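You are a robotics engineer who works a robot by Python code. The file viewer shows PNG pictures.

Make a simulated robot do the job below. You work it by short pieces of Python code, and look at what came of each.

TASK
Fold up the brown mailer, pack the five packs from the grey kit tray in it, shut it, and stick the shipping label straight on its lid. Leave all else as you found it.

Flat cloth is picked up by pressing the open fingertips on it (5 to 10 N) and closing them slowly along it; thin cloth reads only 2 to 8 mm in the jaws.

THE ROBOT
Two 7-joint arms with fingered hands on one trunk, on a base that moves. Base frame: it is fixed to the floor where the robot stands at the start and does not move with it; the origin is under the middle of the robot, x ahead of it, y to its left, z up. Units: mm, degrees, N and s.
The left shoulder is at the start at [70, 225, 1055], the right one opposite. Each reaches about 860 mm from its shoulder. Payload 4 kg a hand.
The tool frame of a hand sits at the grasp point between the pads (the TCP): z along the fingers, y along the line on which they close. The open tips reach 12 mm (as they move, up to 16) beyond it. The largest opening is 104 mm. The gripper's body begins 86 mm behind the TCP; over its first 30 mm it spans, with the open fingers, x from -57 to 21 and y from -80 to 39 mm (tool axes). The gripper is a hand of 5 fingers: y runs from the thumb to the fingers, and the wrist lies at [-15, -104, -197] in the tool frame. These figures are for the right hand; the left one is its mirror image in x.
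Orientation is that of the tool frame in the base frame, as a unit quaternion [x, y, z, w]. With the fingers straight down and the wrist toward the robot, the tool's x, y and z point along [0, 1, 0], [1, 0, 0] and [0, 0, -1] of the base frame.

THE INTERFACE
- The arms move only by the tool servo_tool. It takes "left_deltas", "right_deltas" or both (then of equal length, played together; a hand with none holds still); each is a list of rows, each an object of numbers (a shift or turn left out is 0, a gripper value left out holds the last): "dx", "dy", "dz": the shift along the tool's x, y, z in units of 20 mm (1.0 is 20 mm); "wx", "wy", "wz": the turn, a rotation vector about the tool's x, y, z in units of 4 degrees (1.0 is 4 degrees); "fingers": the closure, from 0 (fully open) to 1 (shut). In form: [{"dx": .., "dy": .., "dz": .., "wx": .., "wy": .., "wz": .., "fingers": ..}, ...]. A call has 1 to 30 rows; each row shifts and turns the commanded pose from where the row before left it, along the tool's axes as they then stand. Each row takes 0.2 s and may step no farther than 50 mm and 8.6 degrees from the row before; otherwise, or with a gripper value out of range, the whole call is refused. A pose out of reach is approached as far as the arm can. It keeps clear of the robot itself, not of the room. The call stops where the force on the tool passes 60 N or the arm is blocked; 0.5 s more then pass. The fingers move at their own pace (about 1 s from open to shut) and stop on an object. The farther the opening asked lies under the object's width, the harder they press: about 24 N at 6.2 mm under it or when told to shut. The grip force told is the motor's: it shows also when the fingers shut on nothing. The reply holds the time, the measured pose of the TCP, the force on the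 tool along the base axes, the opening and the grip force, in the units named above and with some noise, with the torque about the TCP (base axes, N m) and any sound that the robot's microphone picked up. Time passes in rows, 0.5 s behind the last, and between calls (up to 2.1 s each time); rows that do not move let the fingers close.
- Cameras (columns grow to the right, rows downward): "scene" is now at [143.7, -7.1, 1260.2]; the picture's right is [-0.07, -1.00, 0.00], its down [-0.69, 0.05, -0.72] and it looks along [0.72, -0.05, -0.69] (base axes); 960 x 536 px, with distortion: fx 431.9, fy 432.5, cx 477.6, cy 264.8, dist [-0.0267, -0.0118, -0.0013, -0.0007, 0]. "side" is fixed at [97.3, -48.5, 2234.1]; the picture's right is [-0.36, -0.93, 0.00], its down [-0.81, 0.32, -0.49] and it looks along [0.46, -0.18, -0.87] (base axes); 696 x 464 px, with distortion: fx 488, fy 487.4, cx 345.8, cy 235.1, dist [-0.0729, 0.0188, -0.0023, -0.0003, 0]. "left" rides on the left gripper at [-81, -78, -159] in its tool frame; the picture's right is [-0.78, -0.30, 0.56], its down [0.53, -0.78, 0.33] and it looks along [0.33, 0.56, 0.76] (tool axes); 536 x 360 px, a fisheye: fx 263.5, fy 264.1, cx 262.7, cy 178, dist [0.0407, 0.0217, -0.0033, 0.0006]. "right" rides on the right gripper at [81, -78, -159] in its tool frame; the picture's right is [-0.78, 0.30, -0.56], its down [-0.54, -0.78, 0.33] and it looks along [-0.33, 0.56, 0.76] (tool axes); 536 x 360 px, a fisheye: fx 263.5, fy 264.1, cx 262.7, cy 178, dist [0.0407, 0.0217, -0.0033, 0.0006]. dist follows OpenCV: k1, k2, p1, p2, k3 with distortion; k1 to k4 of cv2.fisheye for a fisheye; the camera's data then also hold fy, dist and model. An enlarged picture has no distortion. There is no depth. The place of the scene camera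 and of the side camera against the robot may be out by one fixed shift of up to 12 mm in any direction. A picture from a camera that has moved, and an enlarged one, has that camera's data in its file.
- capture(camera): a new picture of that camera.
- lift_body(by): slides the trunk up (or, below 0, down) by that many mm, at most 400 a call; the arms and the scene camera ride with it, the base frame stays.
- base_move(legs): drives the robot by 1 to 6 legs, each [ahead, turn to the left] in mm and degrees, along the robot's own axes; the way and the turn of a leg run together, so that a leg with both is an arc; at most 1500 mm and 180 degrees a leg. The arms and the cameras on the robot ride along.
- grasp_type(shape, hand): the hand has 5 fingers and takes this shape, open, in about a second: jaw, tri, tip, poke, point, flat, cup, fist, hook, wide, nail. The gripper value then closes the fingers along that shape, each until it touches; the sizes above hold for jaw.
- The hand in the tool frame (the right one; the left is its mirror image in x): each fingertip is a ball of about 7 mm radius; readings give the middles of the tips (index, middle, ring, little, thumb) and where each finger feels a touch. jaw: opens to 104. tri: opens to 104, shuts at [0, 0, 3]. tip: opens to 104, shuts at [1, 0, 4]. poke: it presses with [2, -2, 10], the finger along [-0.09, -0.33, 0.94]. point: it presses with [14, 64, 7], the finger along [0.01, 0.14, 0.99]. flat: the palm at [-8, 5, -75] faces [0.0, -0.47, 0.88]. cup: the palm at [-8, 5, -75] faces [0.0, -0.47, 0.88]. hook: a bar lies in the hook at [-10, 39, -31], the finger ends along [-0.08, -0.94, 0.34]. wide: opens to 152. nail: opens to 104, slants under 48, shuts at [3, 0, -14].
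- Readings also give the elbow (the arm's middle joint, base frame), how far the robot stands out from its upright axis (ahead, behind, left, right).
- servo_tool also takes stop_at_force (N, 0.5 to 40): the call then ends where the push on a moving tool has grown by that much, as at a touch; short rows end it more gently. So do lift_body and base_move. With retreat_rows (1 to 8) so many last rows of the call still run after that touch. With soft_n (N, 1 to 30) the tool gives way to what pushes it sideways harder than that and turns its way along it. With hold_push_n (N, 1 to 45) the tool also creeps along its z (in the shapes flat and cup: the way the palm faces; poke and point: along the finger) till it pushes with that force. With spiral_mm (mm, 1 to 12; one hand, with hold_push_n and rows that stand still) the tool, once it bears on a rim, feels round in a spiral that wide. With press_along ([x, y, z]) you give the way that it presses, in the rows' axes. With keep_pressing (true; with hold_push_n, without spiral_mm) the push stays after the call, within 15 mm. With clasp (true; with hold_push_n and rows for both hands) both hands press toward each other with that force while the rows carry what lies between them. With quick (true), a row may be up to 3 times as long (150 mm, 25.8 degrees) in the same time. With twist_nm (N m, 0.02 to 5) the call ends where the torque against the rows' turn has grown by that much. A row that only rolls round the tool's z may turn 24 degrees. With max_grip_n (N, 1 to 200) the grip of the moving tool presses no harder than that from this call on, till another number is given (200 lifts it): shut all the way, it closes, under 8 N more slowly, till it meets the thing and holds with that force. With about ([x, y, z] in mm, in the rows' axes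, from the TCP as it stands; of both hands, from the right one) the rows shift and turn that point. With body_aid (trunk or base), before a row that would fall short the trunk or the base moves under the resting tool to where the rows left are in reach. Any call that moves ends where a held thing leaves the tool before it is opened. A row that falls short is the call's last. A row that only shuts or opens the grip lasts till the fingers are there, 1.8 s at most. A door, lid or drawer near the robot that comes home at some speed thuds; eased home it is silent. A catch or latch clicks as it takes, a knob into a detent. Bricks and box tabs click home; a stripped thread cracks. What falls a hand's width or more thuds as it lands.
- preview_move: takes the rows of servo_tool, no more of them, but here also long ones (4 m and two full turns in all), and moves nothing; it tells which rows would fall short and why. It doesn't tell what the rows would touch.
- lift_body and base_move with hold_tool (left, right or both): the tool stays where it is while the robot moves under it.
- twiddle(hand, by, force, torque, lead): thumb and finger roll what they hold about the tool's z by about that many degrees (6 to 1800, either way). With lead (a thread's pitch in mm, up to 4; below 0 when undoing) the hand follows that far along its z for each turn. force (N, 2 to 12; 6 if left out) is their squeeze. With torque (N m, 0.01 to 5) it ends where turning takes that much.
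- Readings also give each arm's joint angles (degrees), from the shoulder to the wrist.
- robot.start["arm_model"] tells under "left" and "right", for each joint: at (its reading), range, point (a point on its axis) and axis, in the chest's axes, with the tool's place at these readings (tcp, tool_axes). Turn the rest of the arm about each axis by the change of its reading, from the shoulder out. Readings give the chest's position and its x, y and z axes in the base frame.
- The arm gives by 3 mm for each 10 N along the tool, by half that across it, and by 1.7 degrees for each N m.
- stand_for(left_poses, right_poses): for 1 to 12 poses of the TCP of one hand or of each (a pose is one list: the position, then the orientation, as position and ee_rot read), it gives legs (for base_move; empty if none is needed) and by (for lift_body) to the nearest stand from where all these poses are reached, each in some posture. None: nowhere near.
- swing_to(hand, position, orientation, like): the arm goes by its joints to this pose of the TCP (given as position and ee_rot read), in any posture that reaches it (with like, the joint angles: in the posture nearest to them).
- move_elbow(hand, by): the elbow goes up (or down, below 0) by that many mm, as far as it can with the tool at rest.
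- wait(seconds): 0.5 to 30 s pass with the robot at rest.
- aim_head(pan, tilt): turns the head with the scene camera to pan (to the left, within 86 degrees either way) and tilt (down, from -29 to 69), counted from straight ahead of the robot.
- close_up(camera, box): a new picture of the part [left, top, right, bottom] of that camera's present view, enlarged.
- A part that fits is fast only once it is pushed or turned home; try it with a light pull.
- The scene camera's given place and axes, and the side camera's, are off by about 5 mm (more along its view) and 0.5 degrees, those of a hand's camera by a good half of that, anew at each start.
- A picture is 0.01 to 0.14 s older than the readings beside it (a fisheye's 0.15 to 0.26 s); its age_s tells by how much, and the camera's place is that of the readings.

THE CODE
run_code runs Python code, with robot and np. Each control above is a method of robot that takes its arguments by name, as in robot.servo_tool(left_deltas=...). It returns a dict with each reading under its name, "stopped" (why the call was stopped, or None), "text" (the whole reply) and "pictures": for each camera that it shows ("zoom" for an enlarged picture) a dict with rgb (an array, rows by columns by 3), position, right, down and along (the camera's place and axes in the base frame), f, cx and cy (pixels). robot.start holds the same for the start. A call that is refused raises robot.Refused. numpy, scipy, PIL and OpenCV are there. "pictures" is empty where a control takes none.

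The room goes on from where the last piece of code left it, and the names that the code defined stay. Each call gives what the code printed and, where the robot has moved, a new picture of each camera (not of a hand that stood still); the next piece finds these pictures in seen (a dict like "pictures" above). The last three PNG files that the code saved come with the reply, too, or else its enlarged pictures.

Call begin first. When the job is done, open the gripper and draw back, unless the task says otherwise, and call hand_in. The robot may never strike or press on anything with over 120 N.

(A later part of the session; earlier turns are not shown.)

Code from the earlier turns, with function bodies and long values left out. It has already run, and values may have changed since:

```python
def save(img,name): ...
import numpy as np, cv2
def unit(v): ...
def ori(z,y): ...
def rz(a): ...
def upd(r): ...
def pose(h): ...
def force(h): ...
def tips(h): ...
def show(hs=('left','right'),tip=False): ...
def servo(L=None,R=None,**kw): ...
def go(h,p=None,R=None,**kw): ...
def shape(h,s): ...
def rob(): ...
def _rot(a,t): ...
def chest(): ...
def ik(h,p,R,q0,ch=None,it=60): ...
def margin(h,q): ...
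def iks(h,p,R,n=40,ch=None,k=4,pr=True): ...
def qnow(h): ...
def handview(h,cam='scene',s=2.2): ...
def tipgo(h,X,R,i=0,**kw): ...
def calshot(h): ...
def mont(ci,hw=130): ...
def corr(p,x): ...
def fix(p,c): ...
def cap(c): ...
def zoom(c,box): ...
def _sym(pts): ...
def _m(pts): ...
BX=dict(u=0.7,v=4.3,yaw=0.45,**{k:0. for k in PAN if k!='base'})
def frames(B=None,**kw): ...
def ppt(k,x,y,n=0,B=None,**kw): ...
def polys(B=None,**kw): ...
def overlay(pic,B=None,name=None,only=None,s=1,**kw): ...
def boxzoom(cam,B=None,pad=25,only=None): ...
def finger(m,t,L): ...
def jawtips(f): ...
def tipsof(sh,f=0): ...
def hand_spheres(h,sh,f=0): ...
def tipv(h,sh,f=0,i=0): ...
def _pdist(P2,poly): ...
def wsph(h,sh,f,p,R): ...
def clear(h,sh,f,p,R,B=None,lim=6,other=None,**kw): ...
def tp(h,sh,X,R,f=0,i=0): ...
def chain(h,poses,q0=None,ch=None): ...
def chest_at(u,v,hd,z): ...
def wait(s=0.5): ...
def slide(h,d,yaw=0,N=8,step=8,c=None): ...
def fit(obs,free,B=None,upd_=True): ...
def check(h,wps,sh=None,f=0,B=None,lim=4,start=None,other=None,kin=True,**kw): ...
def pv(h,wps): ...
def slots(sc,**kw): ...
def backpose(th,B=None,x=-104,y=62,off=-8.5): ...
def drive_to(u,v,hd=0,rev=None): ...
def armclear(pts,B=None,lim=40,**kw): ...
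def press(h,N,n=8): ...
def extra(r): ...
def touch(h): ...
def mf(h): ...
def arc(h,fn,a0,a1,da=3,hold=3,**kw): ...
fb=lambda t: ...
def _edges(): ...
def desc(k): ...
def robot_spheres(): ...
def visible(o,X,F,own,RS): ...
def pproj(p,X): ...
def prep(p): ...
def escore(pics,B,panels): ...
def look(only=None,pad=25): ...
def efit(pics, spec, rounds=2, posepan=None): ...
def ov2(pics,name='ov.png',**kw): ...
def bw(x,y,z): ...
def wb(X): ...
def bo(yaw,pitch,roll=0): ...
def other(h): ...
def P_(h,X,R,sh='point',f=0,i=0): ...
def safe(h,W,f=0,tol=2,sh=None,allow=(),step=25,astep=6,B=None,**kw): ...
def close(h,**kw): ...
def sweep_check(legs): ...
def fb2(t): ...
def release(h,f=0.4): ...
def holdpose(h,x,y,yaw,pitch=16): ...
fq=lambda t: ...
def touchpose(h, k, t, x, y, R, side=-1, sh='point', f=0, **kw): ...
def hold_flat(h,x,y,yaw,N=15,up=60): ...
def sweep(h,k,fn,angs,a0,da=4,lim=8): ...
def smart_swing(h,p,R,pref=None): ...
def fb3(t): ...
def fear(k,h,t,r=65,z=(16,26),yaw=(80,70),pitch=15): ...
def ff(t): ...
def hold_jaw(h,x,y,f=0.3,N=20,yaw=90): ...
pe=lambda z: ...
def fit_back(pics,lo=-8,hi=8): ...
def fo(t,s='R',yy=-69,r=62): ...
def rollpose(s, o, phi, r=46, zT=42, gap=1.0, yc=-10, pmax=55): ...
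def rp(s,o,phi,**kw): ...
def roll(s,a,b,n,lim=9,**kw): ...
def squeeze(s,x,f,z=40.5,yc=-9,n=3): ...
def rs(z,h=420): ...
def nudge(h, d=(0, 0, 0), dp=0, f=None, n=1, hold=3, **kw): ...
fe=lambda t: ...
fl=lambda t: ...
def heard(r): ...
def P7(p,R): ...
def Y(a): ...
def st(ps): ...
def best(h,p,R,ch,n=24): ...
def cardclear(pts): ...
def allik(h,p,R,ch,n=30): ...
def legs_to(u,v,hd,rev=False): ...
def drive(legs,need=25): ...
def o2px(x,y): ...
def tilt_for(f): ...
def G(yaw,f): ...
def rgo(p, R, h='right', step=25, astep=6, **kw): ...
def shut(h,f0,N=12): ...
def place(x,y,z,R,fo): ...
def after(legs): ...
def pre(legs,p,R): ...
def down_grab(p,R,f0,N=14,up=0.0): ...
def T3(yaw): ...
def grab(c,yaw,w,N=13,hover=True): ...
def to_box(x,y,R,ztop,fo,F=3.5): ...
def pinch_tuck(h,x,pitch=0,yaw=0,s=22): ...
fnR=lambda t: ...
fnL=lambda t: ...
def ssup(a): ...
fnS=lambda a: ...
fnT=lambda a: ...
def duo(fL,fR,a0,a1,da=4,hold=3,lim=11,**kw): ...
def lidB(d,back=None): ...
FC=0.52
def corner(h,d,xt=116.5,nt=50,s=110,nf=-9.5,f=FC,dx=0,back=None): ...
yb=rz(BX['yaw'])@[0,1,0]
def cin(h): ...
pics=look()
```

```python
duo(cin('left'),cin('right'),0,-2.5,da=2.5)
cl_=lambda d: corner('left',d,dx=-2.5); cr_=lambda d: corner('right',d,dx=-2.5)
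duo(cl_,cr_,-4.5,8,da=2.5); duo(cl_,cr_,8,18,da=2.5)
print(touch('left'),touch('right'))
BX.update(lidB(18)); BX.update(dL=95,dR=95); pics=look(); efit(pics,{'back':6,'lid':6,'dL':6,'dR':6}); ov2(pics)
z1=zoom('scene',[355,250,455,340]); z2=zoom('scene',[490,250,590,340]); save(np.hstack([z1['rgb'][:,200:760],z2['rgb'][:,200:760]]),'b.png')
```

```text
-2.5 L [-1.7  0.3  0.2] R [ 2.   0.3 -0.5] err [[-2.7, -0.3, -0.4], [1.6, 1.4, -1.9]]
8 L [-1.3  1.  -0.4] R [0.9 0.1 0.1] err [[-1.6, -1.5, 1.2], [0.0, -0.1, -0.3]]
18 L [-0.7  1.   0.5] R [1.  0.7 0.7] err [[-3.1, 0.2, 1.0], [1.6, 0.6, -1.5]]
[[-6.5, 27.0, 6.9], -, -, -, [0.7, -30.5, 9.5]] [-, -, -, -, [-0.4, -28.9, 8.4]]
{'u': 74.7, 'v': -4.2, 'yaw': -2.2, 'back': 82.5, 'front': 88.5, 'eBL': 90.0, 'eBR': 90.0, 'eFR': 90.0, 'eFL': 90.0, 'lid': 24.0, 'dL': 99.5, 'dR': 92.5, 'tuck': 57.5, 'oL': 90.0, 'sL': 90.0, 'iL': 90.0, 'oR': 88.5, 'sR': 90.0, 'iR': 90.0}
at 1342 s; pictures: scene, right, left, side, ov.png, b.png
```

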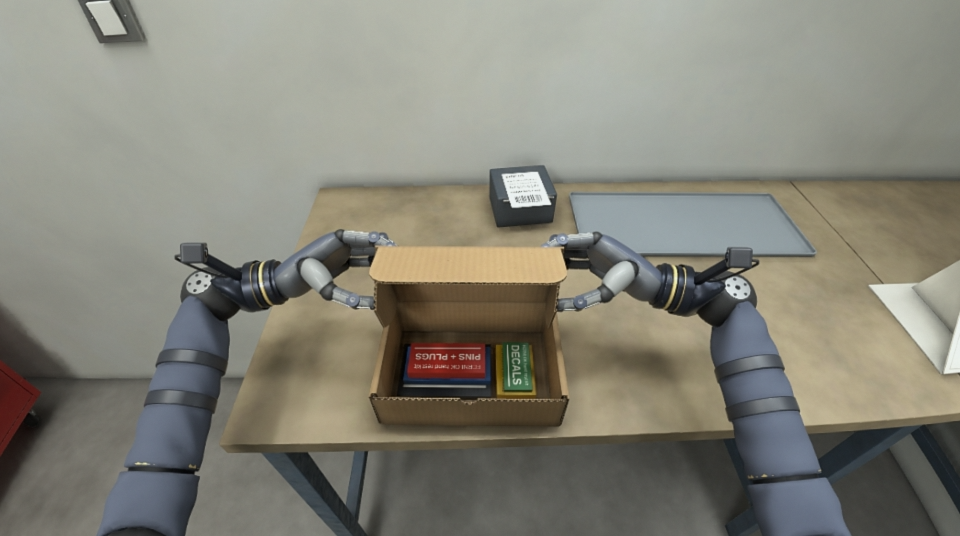

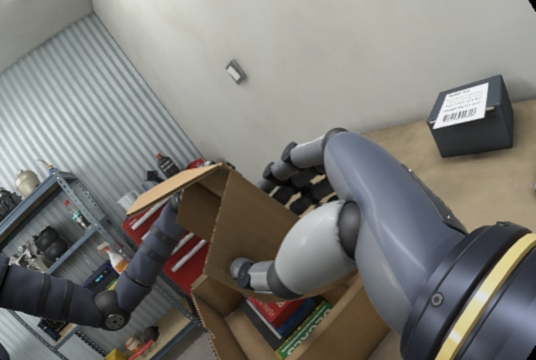

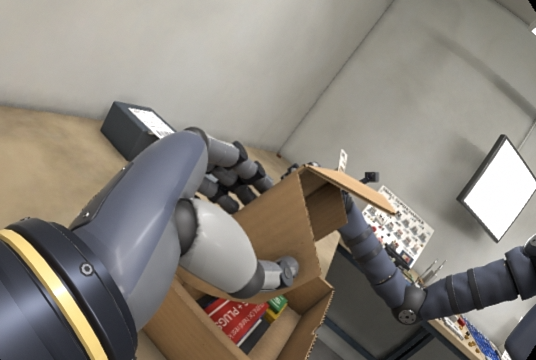

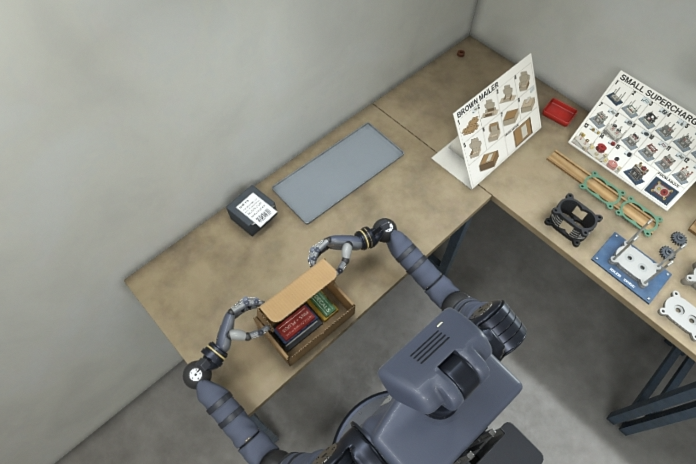

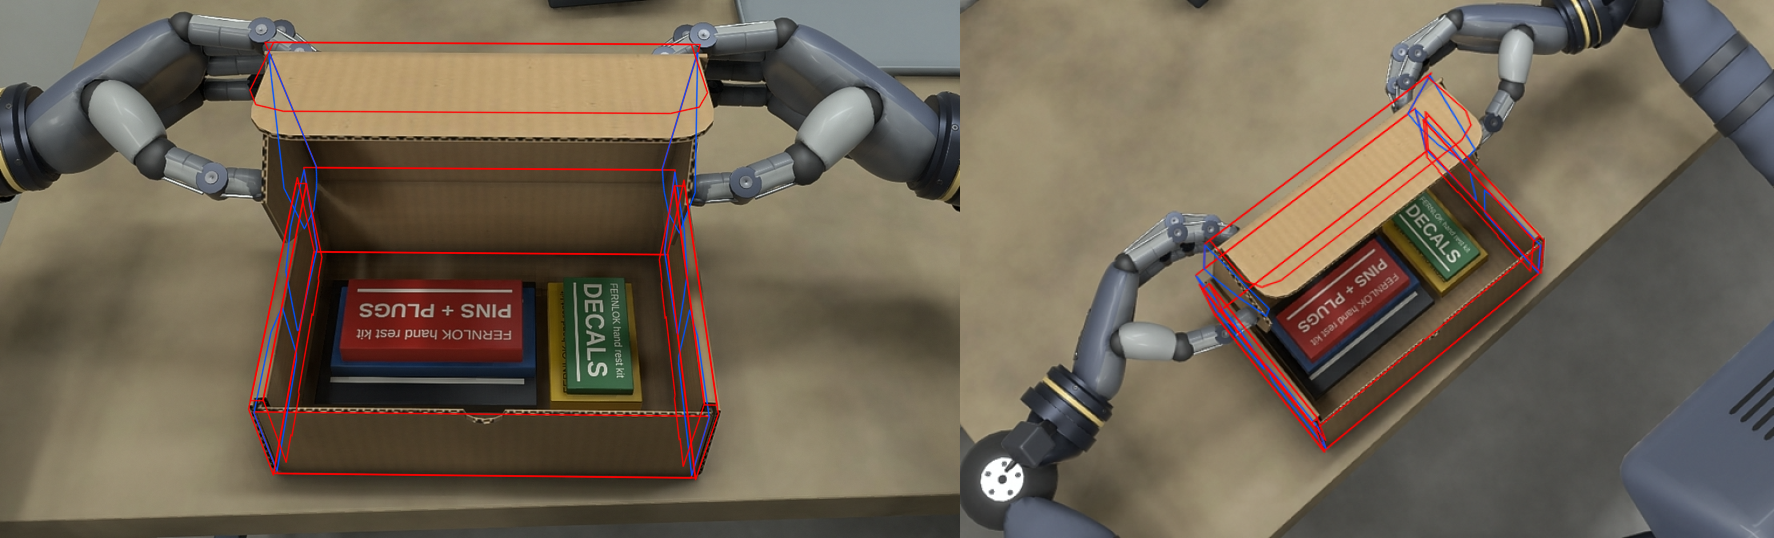

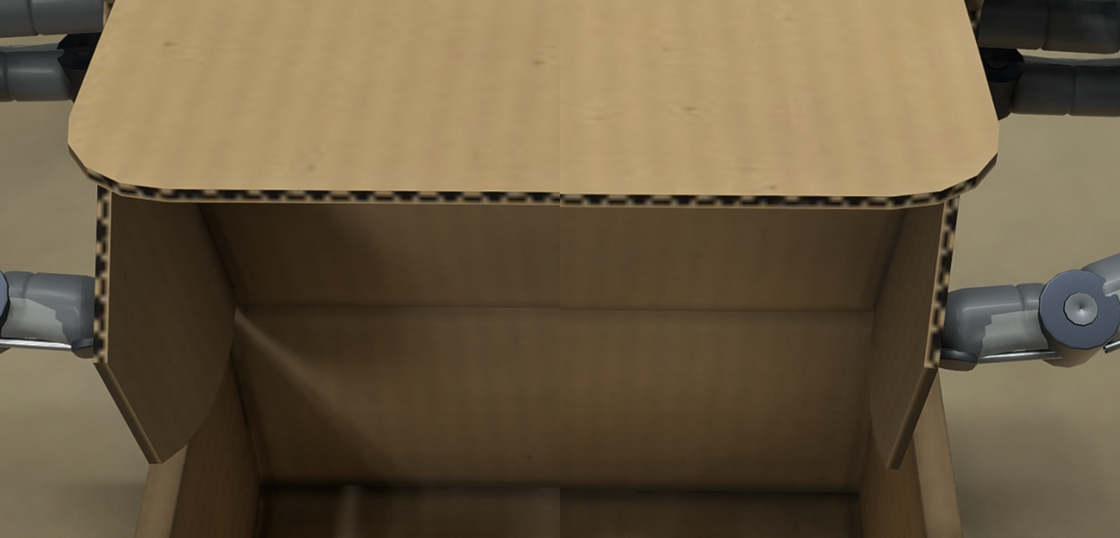

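```python
best_=max(((escore(pics,dict(BX,back=b,lid=l,tuck=t),['lid','tuck','back']),b,l,t) for b in (83,85,87,89,91) for l in np.arange(14,34,1.) for t in (56,58,60,62)))
print(best_); BX.update(back=best_[1],lid=best_[2],tuck=best_[3],dL=91,dR=93)
efit(pics,{'dL':8,'dR':8}); ov2(pics)
print(wb(tips('left')).round(1),wb(tips('right')).round(1))
zb=pics[0]
for uv in ((264,200),(286,242),(692,203),(677,243)): pass
for k in ('dL','dR'):
    sg=1 if k=='dL' else -1
    print(k,[(a,pproj(zb,np.array([ppt(k,sg*123,69,**{k:a}),ppt(k,sg*66,69,**{k:a})])).round().tolist()) for a in (86,90,94,98)])
```

```text
(np.float32(5040.352), 91, np.float64(15.0), 62)
{'u': 74.7, 'v': -4.2, 'yaw': -2.2, 'back': 91.0, 'front': 88.5, 'eBL': 90.0, 'eBR': 90.0, 'eFR': 90.0, 'eFL': 90.0, 'lid': 15.0, 'dL': 92.5, 'dR': 95.5, 'tuck': 62.0, 'oL': 90.0, 'sL': 90.0, 'iL': 90.0, 'oR': 88.5, 'sR': 90.0, 'iR': 90.0}
[[ -89.8   53.4  192.8]
 [ -90.2   59.1  176.5]
 [ -93.2   65.8  162.8]
 [-103.5   77.7  148.7]
 [-117.3   -0.4  169.1]] [[ 88.5  54.  190.8]
 [ 88.9  59.6 174.3]
 [ 92.6  66.1 158.6]
 [103.   77.2 146.5]
 [116.   -0.5 167.2]]
dL [(86, [[247.0, 203.0], [271.0, 244.0]]), (90, [[257.0, 204.0], [280.0, 244.0]]), (94, [[266.0, 203.0], [288.0, 244.0]]), (98, [[276.0, 202.0], [297.0, 243.0]])]
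dR [(86, [[713.0, 206.0], [696.0, 247.0]]), (90, [[704.0, 207.0], [687.0, 247.0]]), (94, [[694.0, 206.0], [678.0, 247.0]]), (98, [[684.0, 205.0], [669.0, 246.0]])]
at 1342 s; pictures: ov.png
```

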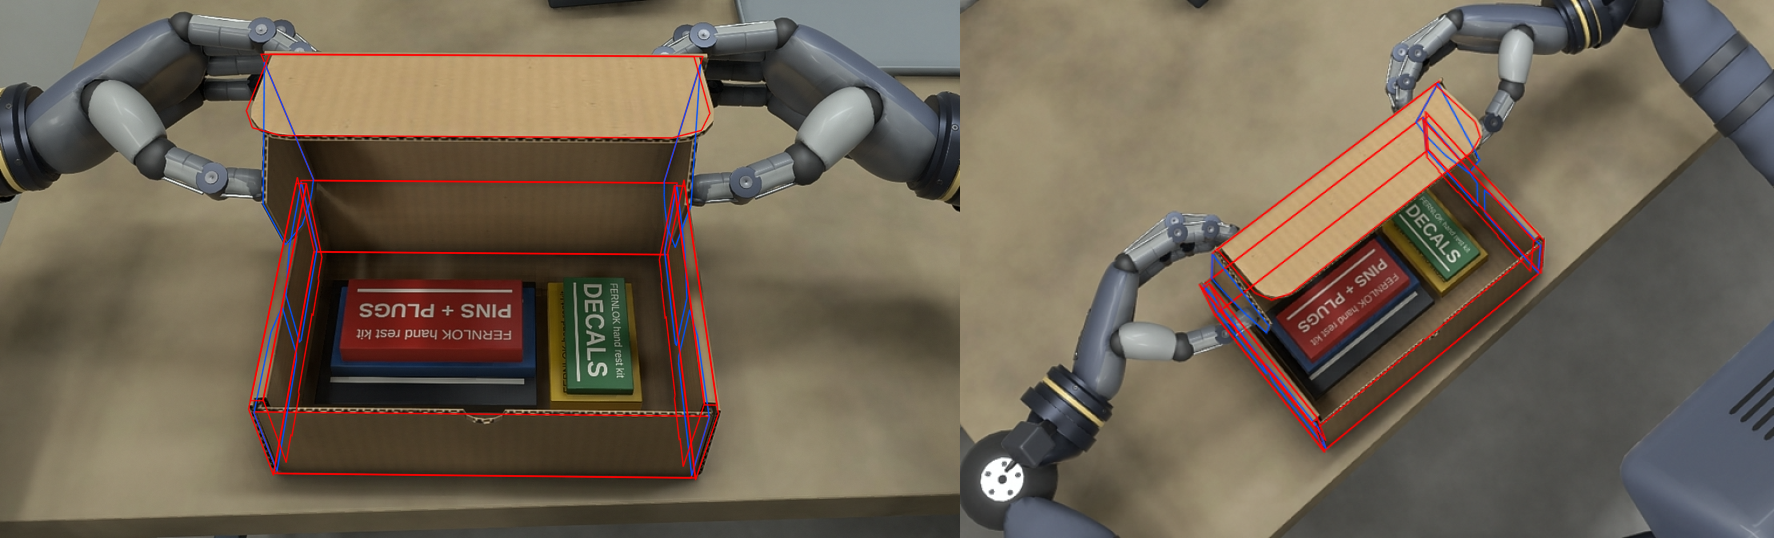

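```python
a=18
for b in (26,34,44,53):
    duo(cl_,cr_,a,b,da=2,lim=5); a=b
print(touch('left'),touch('right'))
BX.update(back=90.5,lid=51,tuck=62); pics=look(); efit(pics,{'lid':6,'tuck':6,'dL':5,'dR':5}); ov2(pics)
```

```text
26 L [-1.   1.8  1.1] R [ 1.  -0.1  0.3] err [[-2.8, -0.5, 2.0], [1.0, 1.5, -1.0]]
34 L [-0.9  1.8  1.1] R [0.7 0.1 0.2] err [[-3.4, -1.0, 1.8], [1.0, 2.1, -0.4]]
44 L [-1.3  0.7  1.8] R [ 0.5  0.6 -0.2] err [[-1.3, -0.9, -0.3], [3.5, 1.3, 0.3]]
53 L [-0.6  1.9  0.6] R [ 0.8 -0.4  0.6] err [[-3.2, -1.4, 1.8], [1.4, 1.8, -0.8]]
[[-6.1, 26.7, 7.6], [10.8, 26.0, 7.6], -, -, [0.3, -30.0, 8.7]] [-, -, -, -, [0.4, -29.7, 8.6]]
{'u': 74.7, 'v': -4.2, 'yaw': -2.2, 'back': 90.5, 'front': 88.5, 'eBL': 90.0, 'eBR': 90.0, 'eFR': 90.0, 'eFL': 90.0, 'lid': 50.5, 'dL': 96.0, 'dR': 87.5, 'tuck': 53.0, 'oL': 90.0, 'sL': 90.0, 'iL': 90.0, 'oR': 88.5, 'sR': 90.0, 'iR': 90.0}
at 1349 s; pictures: scene, right, left, side, ov.png
```

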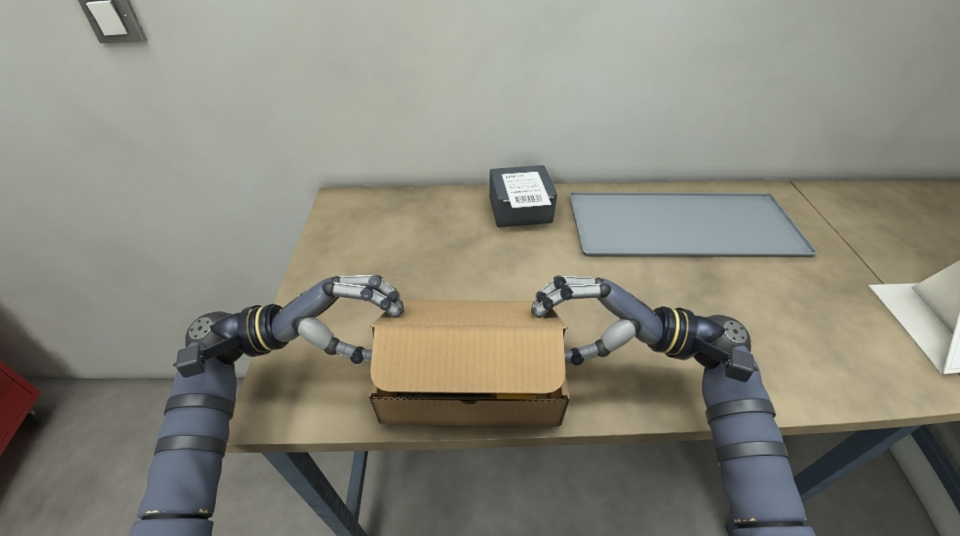

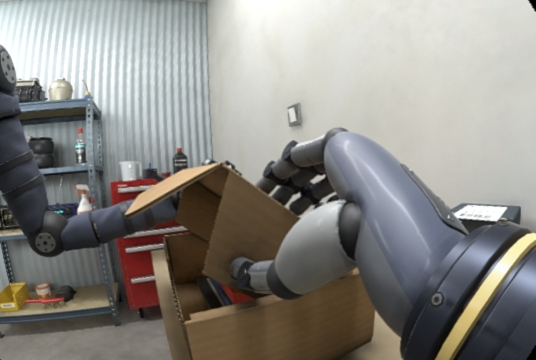

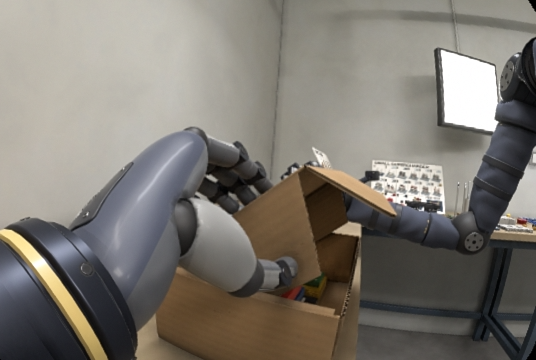

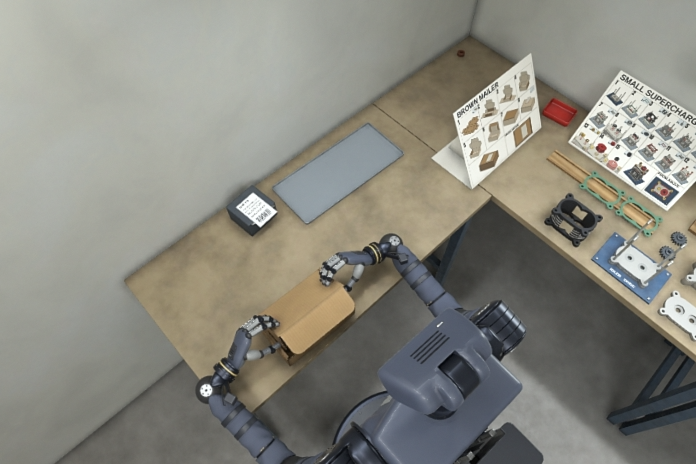

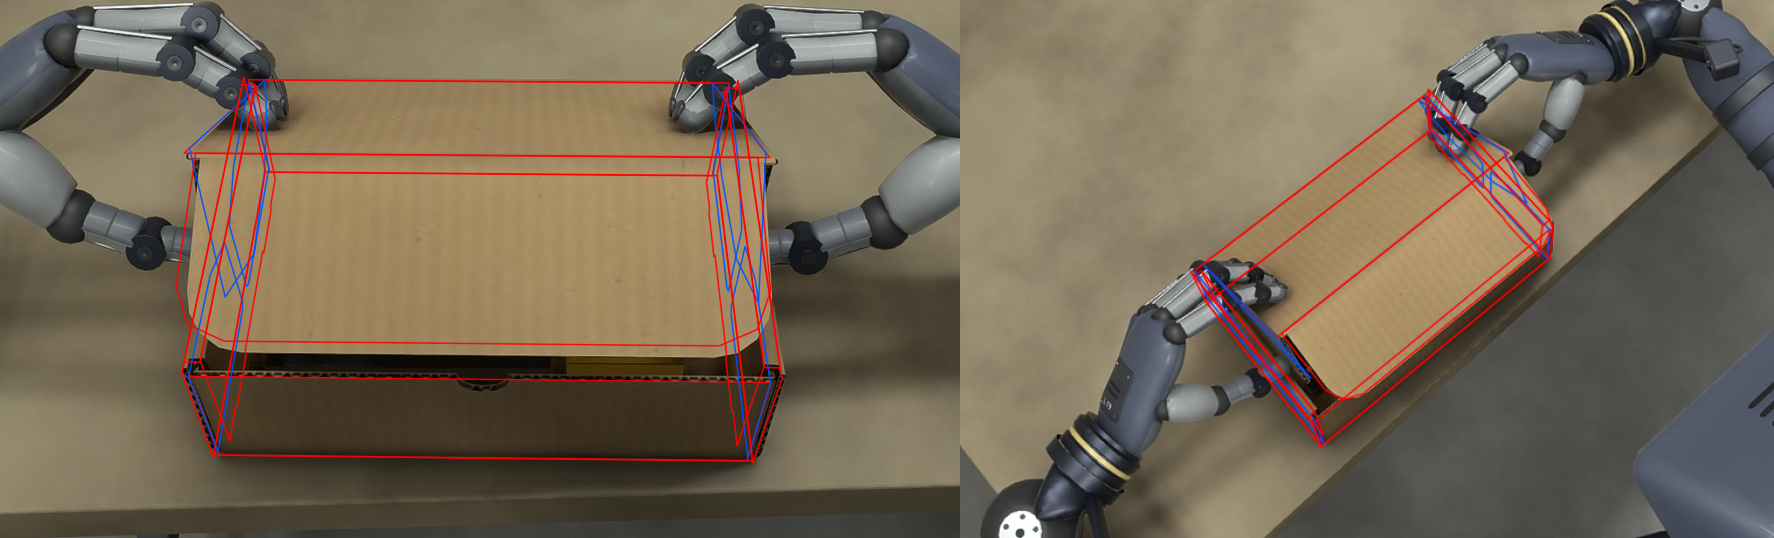

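```python
def turnout(h): return lambda t: corner(h,53,xt=114+24*t/10,nt=50-15*t/10)
duo(turnout('left'),turnout('right'),0,10,da=1.5)
print(touch('left'),touch('right'))
z1=zoom('right',[100,130,400,360]); z2=zoom('left',[136,130,436,360]); save(np.hstack([z1['rgb'],z2['rgb']]),'b.png')
BX.update(dL=88,dR=88,lid=51.5,tuck=59)
p,R=pose('right'); o,Q=frames()['lid']
safe('right',[(p-Q[:,2]*12+Q[:,0]*10,R),(p-Q[:,2]*15+Q[:,0]*110,R)],f=FC,allow=('lid',),step=15); wait(0.6); print(mf('left'))
pics=look(); efit(pics,{'lid':4,'tuck':6,'back':2}); ov2(pics)
```

```text
10 L [0.3 0.5 0.6] R [-0.3  0.6  0.8] err [[-2.5, -0.3, 0.3], [1.4, 1.2, -0.6]]
[[-5.7, 26.6, 9.0], -, -, -, -] [-, [-9.4, 29.8, 10.8], -, -, -]
check right 13 {'lid': ('indextip', 5.8, 0)} ik err 0 margin 12
  preview: every row is in reach
[0.4 0.7 0.3]
{'u': 74.7, 'v': -4.2, 'yaw': -2.2, 'back': 91.0, 'front': 88.5, 'eBL': 90.0, 'eBR': 90.0, 'eFR': 90.0, 'eFL': 90.0, 'lid': 52.0, 'dL': 88.0, 'dR': 88.0, 'tuck': 68.0, 'oL': 90.0, 'sL': 90.0, 'iL': 90.0, 'oR': 88.5, 'sR': 90.0, 'iR': 90.0}
at 1354 s; pictures: scene, right, left, side, b.png, ov.png
```

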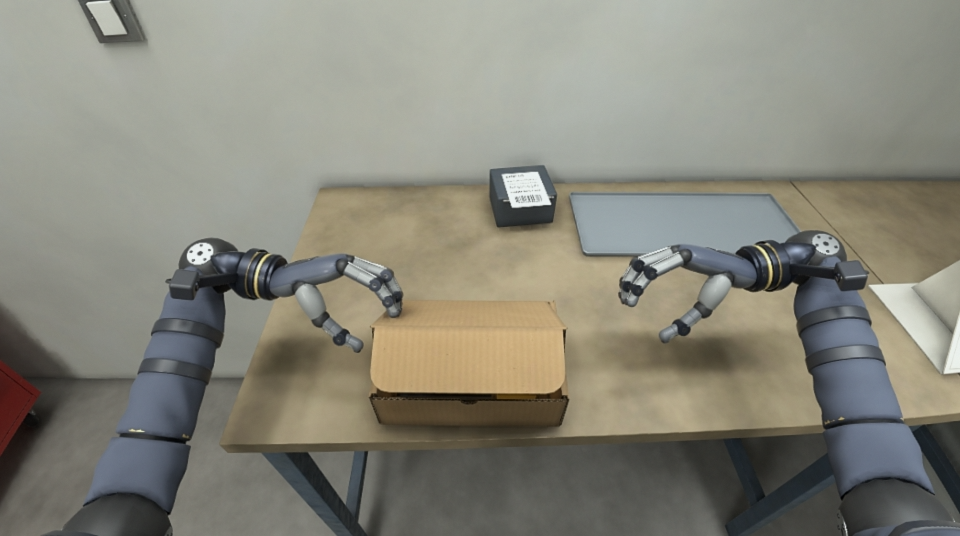

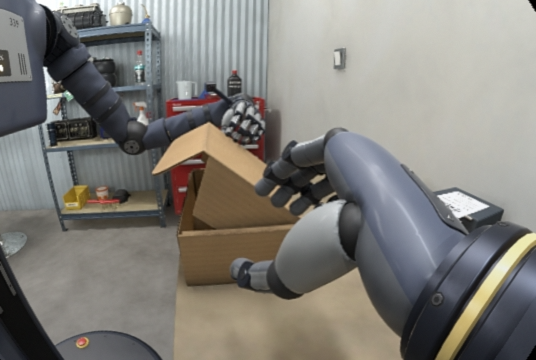

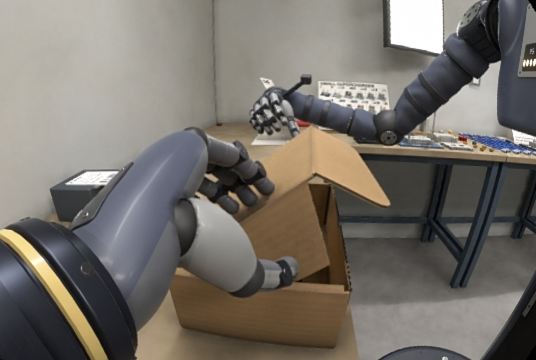

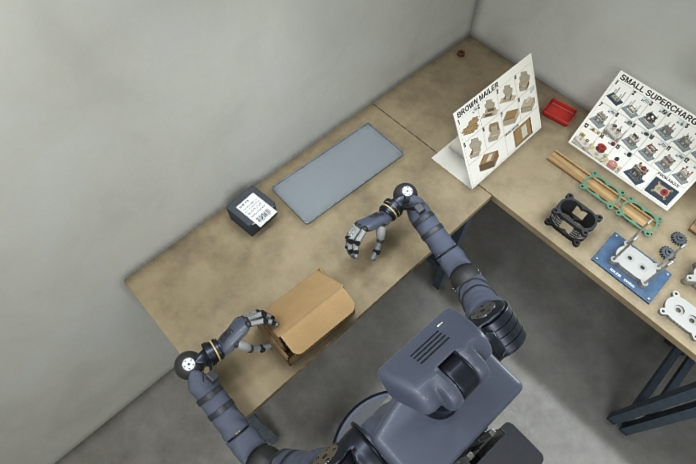

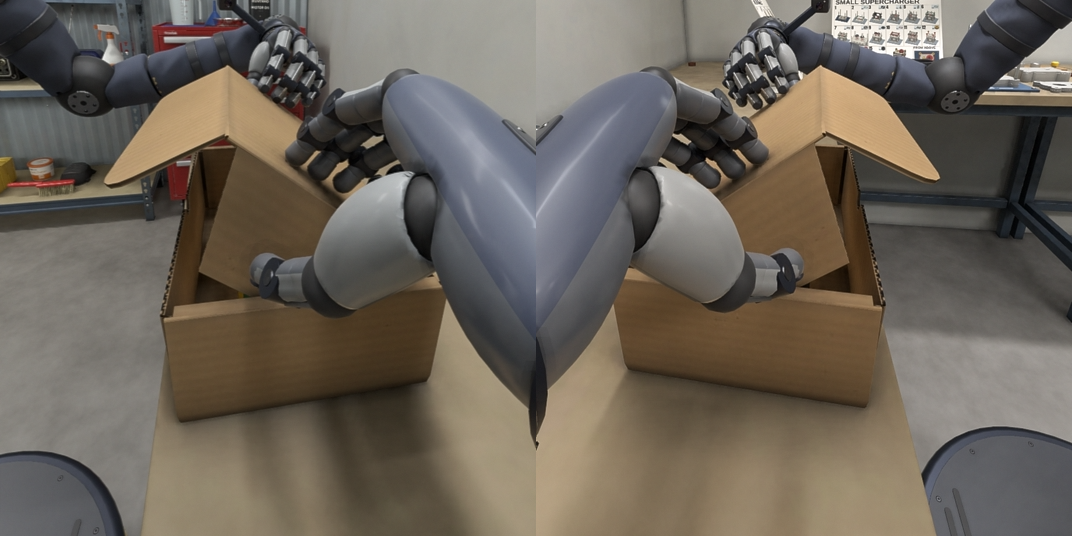

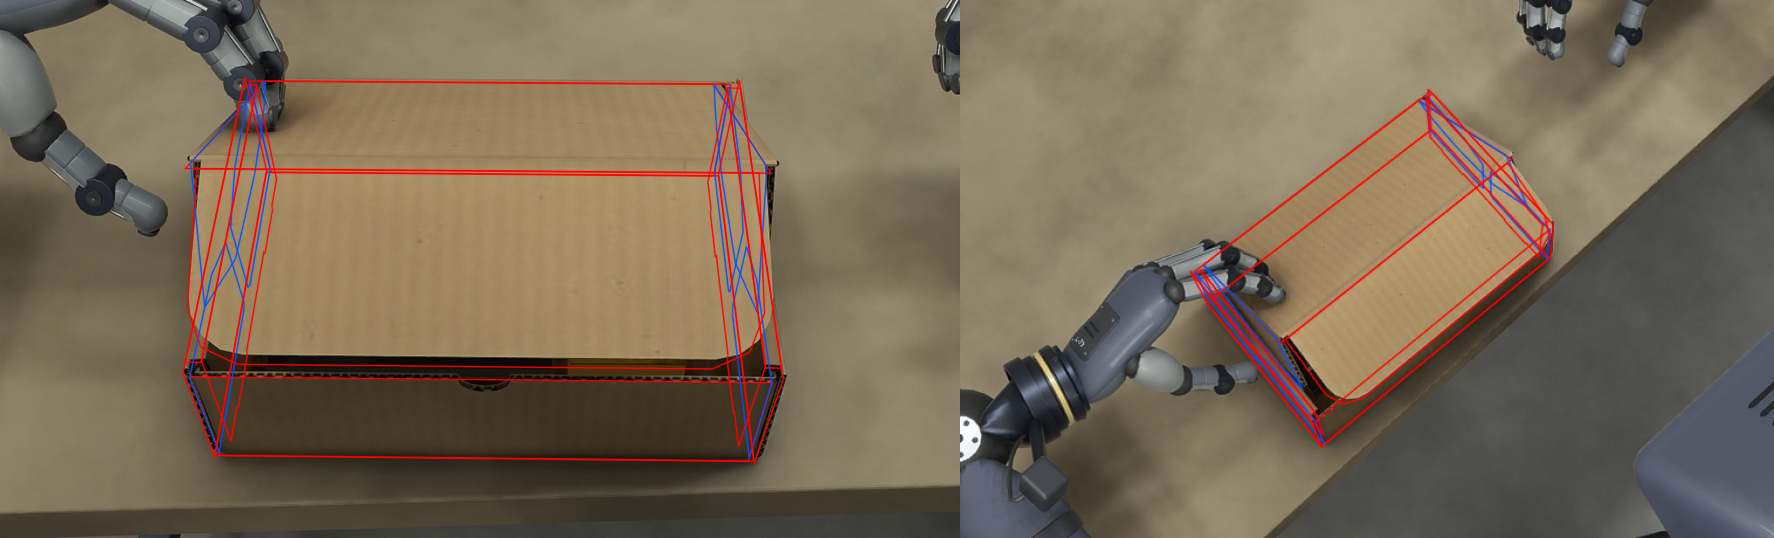

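```python
BX.update(back=90.5,lid=51,tuck=60)
def lidC(d,a): return dict(BX,back=90.5,lid=d-0.5,tuck=a)
def tuckpose(d,a,R,r=50,x=20,sh='point'):
    o,Q=frames(lidC(d,a))['tuck']; return tp('right',sh,o+Q@[x,r,-9.5],R),R
for yy,pp_ in ((45,30),(55,35),(60,25),(35,20),(50,45)):
    R=bo(yy,pp_); out=[]; q=None
    for d,a,r in ((51.5,50,50),(51.5,80,50),(56,105,50),(68,105,33)):
        p,_=tuckpose(d,a,R,r); c=clear('right','point',0,p,R,lidC(d,a),lim=8)
        if q is None:
            o=[x for x in iks('right',p,R,n=20,pr=False) if x[1][1]<85]; q=o[0][1] if o else qnow('right')
        q,e,pts=ik('right',p,R,q); out.append((c,round(e),round(margin('right',q))))
    print(yy,pp_,out,q.round(),wb(pts[5]).round(),wb(pts[3]).round())
```

```text
45 30 [({'tuck': ('indextip', 1.5)}, 25, 0), ({'tuck': ('indextip', 1.5)}, 7, 0), ({'tuck': ('indextip', 1.5)}, 0, 4), ({'tuck': ('indextip', 1.5)}, 0, 5)] [-16.  27. -21. 139.  30. -46. -11.] [ 215. -231.  189.] [ 386. -471.   90.]
55 35 [({'tuck': ('ring2', -4.2)}, 0, 1), ({'tuck': ('little1', -3.8)}, 0, 6), ({'tuck': ('little1', -4.7)}, 0, 11), ({'lid': ('little1', 7.8), 'dR': ('little1', 7.2), 'tuck': ('little1', -4.8)}, 0, 13)] [ 41.  63. -86. 131. -28. -18.  79.] [ 243. -199.  167.] [ 525. -297.  254.]
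60 25 [({'tuck': ('indextip', 1.5)}, 0, 2), ({'tuck': ('little1', -0.2)}, 0, 5), ({'lid': ('little1', 6.4), 'dR': ('little1', 5.2), 'tuck': ('little1', -8.4)}, 0, 10), ({'lid': ('little1', -6.8), 'dR': ('little1', 0.4), 'tuck': ('little1', -9.5)}, 0, 11)] [ 49.  63. -84. 133.  25. -22.  34.] [ 241. -171.  210.] [ 525. -280.  272.]
35 20 [({'tuck': ('indextip', 1.5)}, 49, 0), ({'tuck': ('indextip', 1.5)}, 35, 0), ({'tuck': ('indextip', 1.5)}, 12, 0), ({'tuck': ('indextip', 1.5)}, 5, 0)] [  4.  37. -44. 144.   5. -64.  29.] [ 174. -243.  227.] [ 429. -378.  111.]
50 45 [({'tuck': ('ring1', -8.5)}, 0, 4), ({'tuck': ('little1', -8.1)}, 0, 9), ({'tuck': ('little1', -2.1)}, 0, 14), ({'front': ('little2', 1.9), 'eFR': ('little2', 4.9), 'tuck': ('little1', 0.5), 'oR': ('little2', 6.7), 'sR': ('little2', 6.9), 'iR': ('little2', 7.3)}, 0, 17)] [ 16.  58. -66. 127. -63. -17. 102.] [ 237. -222.  123.] [ 510. -349.  199.]
at 1354 s; pictures: none, as the robot has not moved
```

```python
def lidpress(d,s=110): return corner('left',d,xt=138,nt=35,s=s,back=89.5)
for vv,cz in ((-560,420),(-540,460),(-580,380)):
    ch=chest_at(76,vv,-2.2,cz); print(vv,cz)
    q=qnow('left'); o=[]
    for d in (53,70,92):
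        p,R=lidpress(d); q,e,pts=ik('left',p,R,q,ch); o.append((round(e),round(margin('left',q)),clear('left','jaw',FC,p,R,lidC(d-2,100),lim=6)))
    print('  L',o,q.round())
    for yy,pp_ in ((40,30),(35,35)):
        R=bo(yy,pp_); out=[]; q=None
        for d,a,r in ((51.5,50,50),(51.5,80,50),(56,105,50),(68,105,33)):
            p,_=tuckpose(d,a,R,r); c=clear('right','point',0,p,R,lidC(d,a),lim=8)
            if q is None:
                o=[x for x in iks('right',p,R,n=20,ch=ch,pr=False) if x[1][1]<85]; q=o[0][1] if o else qnow('right')
            q,e,pts=ik('right',p,R,q,ch); out.append((c,round(e),round(margin('right',q))))
        print('  ',yy,pp_,out,q.round(),wb(pts[3]).round())
```

```text
-560 420
  L [(0, 15, {'lid': ('indextip', -2.5)}), (0, 18, {'lid': ('indextip', -2.9)}), (0, 22, {'lid': ('indextip', -3.4)})] [ 27.  18.  -5.  65.  99. -93. -91.]
   40 30 [({'tuck': ('indextip', 1.5)}, 0, 8), ({'tuck': ('indextip', 1.5)}, 0, 13), ({'tuck': ('indextip', 1.5)}, 0, 18), ({'tuck': ('indextip', 1.5)}, 0, 20)] [ 26.  48. -67. 124.  -8. -34.  56.] [ 482. -377.  213.]
   35 35 [({'tuck': ('indextip', 1.5)}, 0, 8), ({'tuck': ('indextip', 1.5)}, 0, 13), ({'tuck': ('indextip', 1.5)}, 0, 19), ({'tuck': ('indextip', 1.5)}, 0, 21)] [ 24.  47. -70. 123. -28. -37.  72.] [ 475. -383.  203.]
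-540 460
  L [(0, 16, {'lid': ('indextip', -2.5)}), (0, 19, {'lid': ('indextip', -2.9)}), (0, 22, {'lid': ('indextip', -3.4)})] [ 23.  18.  -5.  63.  98. -93. -96.]
   40 30 [({'tuck': ('indextip', 1.5)}, 0, 10), ({'tuck': ('indextip', 1.5)}, 0, 15), ({'tuck': ('indextip', 1.5)}, 0, 21), ({'tuck': ('indextip', 1.5)}, 0, 23)] [ 20.  48. -68. 121. -20. -31.  63.] [ 478. -376.  241.]
   35 35 [({'tuck': ('indextip', 1.5)}, 0, 11), ({'tuck': ('indextip', 1.5)}, 0, 16), ({'tuck': ('indextip', 1.5)}, 0, 22), ({'tuck': ('indextip', 1.5)}, 0, 25)] [ 14.  45. -66. 119. -37. -33.  75.] [ 466. -397.  222.]
-580 380
  L [(0, 14, {'lid': ('indextip', -2.5)}), (0, 18, {'lid': ('indextip', -2.9)}), (0, 21, {'lid': ('indextip', -3.4)})] [ 31.  19.  -5.  65.  99. -94. -86.]
   40 30 [({'tuck': ('indextip', 1.5)}, 0, 8), ({'tuck': ('indextip', 1.5)}, 0, 11), ({'tuck': ('indextip', 1.5)}, 0, 16), ({'tuck': ('indextip', 1.5)}, 0, 18)] [ 33.  49. -66. 126.   2. -38.  52.] [ 485. -373.  190.]
   35 35 [({'tuck': ('indextip', 1.5)}, 0, 7), ({'tuck': ('indextip', 1.5)}, 0, 11), ({'tuck': ('indextip', 1.5)}, 0, 11), ({'tuck': ('indextip', 1.5)}, 0, 11)] [  88.   36. -136.  126.  -32.  -61.  121.] [ 433. -232.  355.]
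at 1354 s; pictures: none, as the robot has not moved
```

```python
pl0=pose('left')[0].copy()
r=upd(robot.lift_body(by=70,hold_tool='left')); extra(r); print(r['stopped'],pose('left')[0]-pl0,force('left'))
r=upd(robot.base_move(legs=[[-65,0]],hold_tool='left')); extra(r); print(r['stopped'],pose('left')[0]-pl0,force('left'),rob(),chest()[0])
shape('right','point'); show()
RT=bo(38,33)
p,_=tuckpose(51.5,40,RT)
W=[(p+rz(BX['yaw'])@[130,-10,20],bo(60,33)),(p,RT)]
check('right',W,lim=15,other=other('right')); pv('right',W)
pics=look(); ov2(pics)
```

```text
None [-0.4 -0.   0. ] [0.5 0.5 0.1]
None [ 0.1 -0.7  1.6] [-0.6  0.6 -0.2] [  71.9 -551.    -1.5] [  70.8 -550.6  449.2]
L p [-44.1 -11.2 138.8] z [ 67 -46 -58] y [74 39 54] F [0.2 0.7 1. ] open 50.3 grip 0.1 jaw q [ 38  17  -9  52 101 -99 -54] elb [-240 -260  210]
R p [299.5 -79.  218.8] z [-70 -41 -59] y [-71  44  55] F [-0.1  0.1  0.4] open 0.0 grip 0.0 point q [  29   30   -3   74  113 -102  -40] elb [ 467 -334  208]
check right 24 {} ik err 0 margin 9
  preview: every row is in reach
at 1359 s; pictures: scene, right, side, ov.png
```

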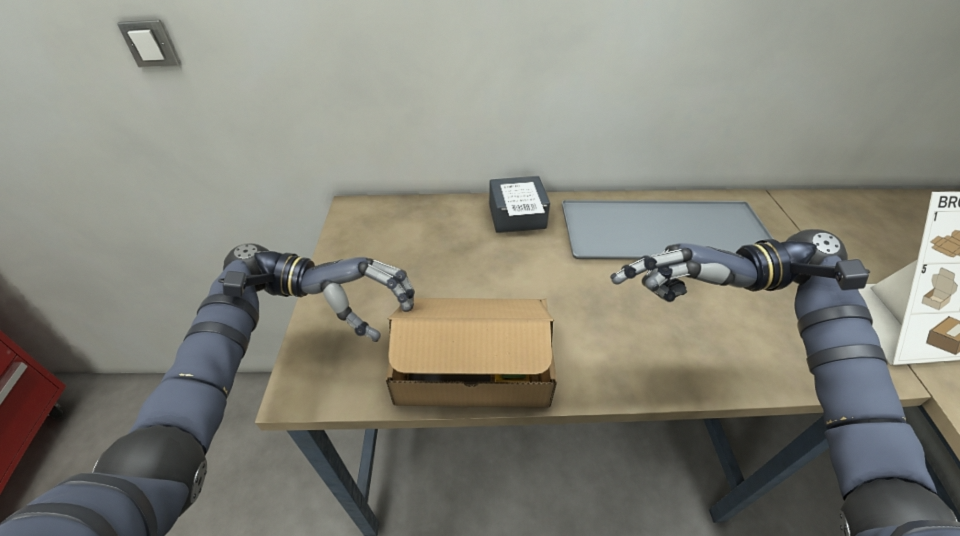

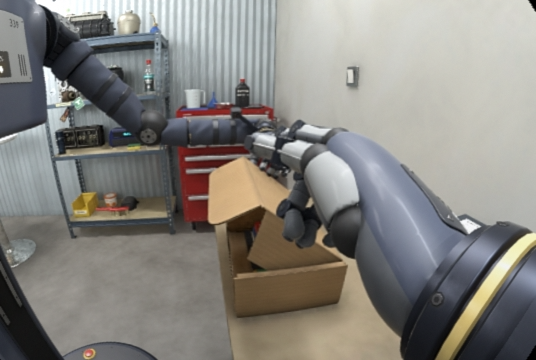

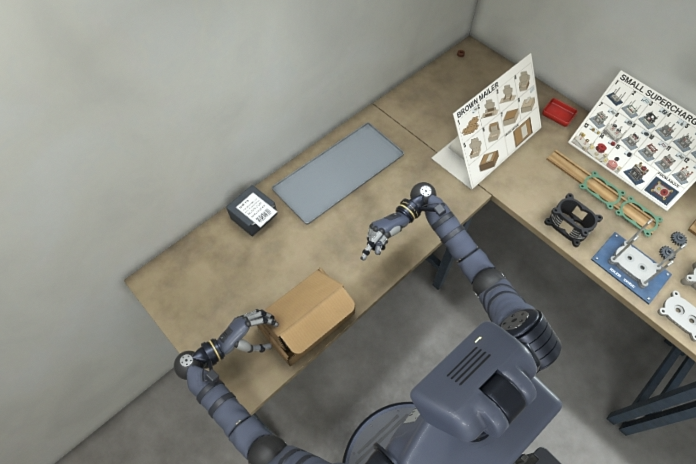

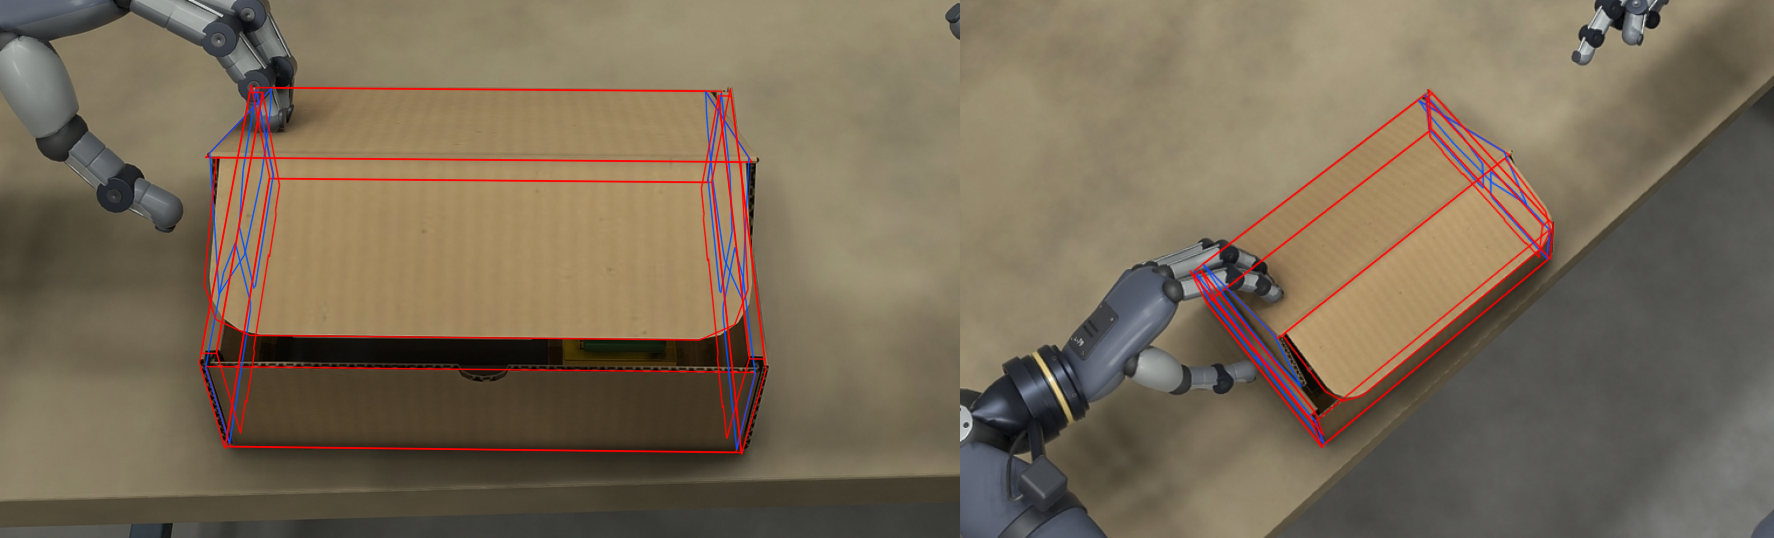

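```python
safe('right',W,step=20); show('right')
fT=lambda a: tuckpose(51.5,a,RT,x=10)
go('right',*fT(48),step=5)
a=48
for b in (70,88,103):
    duo(None,fT,a,b,da=3,lim=8); a=b
BX['tuck']=102; pics=look(); efit(pics,{'back':5,'lid':5,'tuck':8}); ov2(pics)
zl=zoom('left',[250,110,430,330]); save(zl['rgb'],'b.png')
```

```text
check right 24 {} ik err 0 margin 9
  preview: every row is in reach
R p [ 132.4 -134.6  144.4] z [-32  44 -84] y [-49  68  54] F [-0.4  0.7 -1. ] open 96.1 grip 0.1 point q [-16   8 -14 134  28 -51 -23] elb [ 338 -556  130]
70 L [ 0.1 -0.6 -0.7] R [-0.2 -0.4  1.1] err [[1.5, 1.6, 0.8]]
88 L [ 0.2 -0.2  0.3] R [-0.1 -2.1  2.4] err [[1.7, -0.3, 2.2]]
103 L [-0.4  0.4  0.5] R [-0.3 -3.   2.5] err [[1.6, 1.1, 2.6]]
{'u': 74.7, 'v': -4.2, 'yaw': -2.2, 'back': 90.5, 'front': 88.5, 'eBL': 90.0, 'eBR': 90.0, 'eFR': 90.0, 'eFL': 90.0, 'lid': 54.5, 'dL': 88.0, 'dR': 88.0, 'tuck': 103.5, 'oL': 90.0, 'sL': 90.0, 'iL': 90.0, 'oR': 88.5, 'sR': 90.0, 'iR': 90.0}
at 1371 s; pictures: scene, right, side, ov.png, b.png
```

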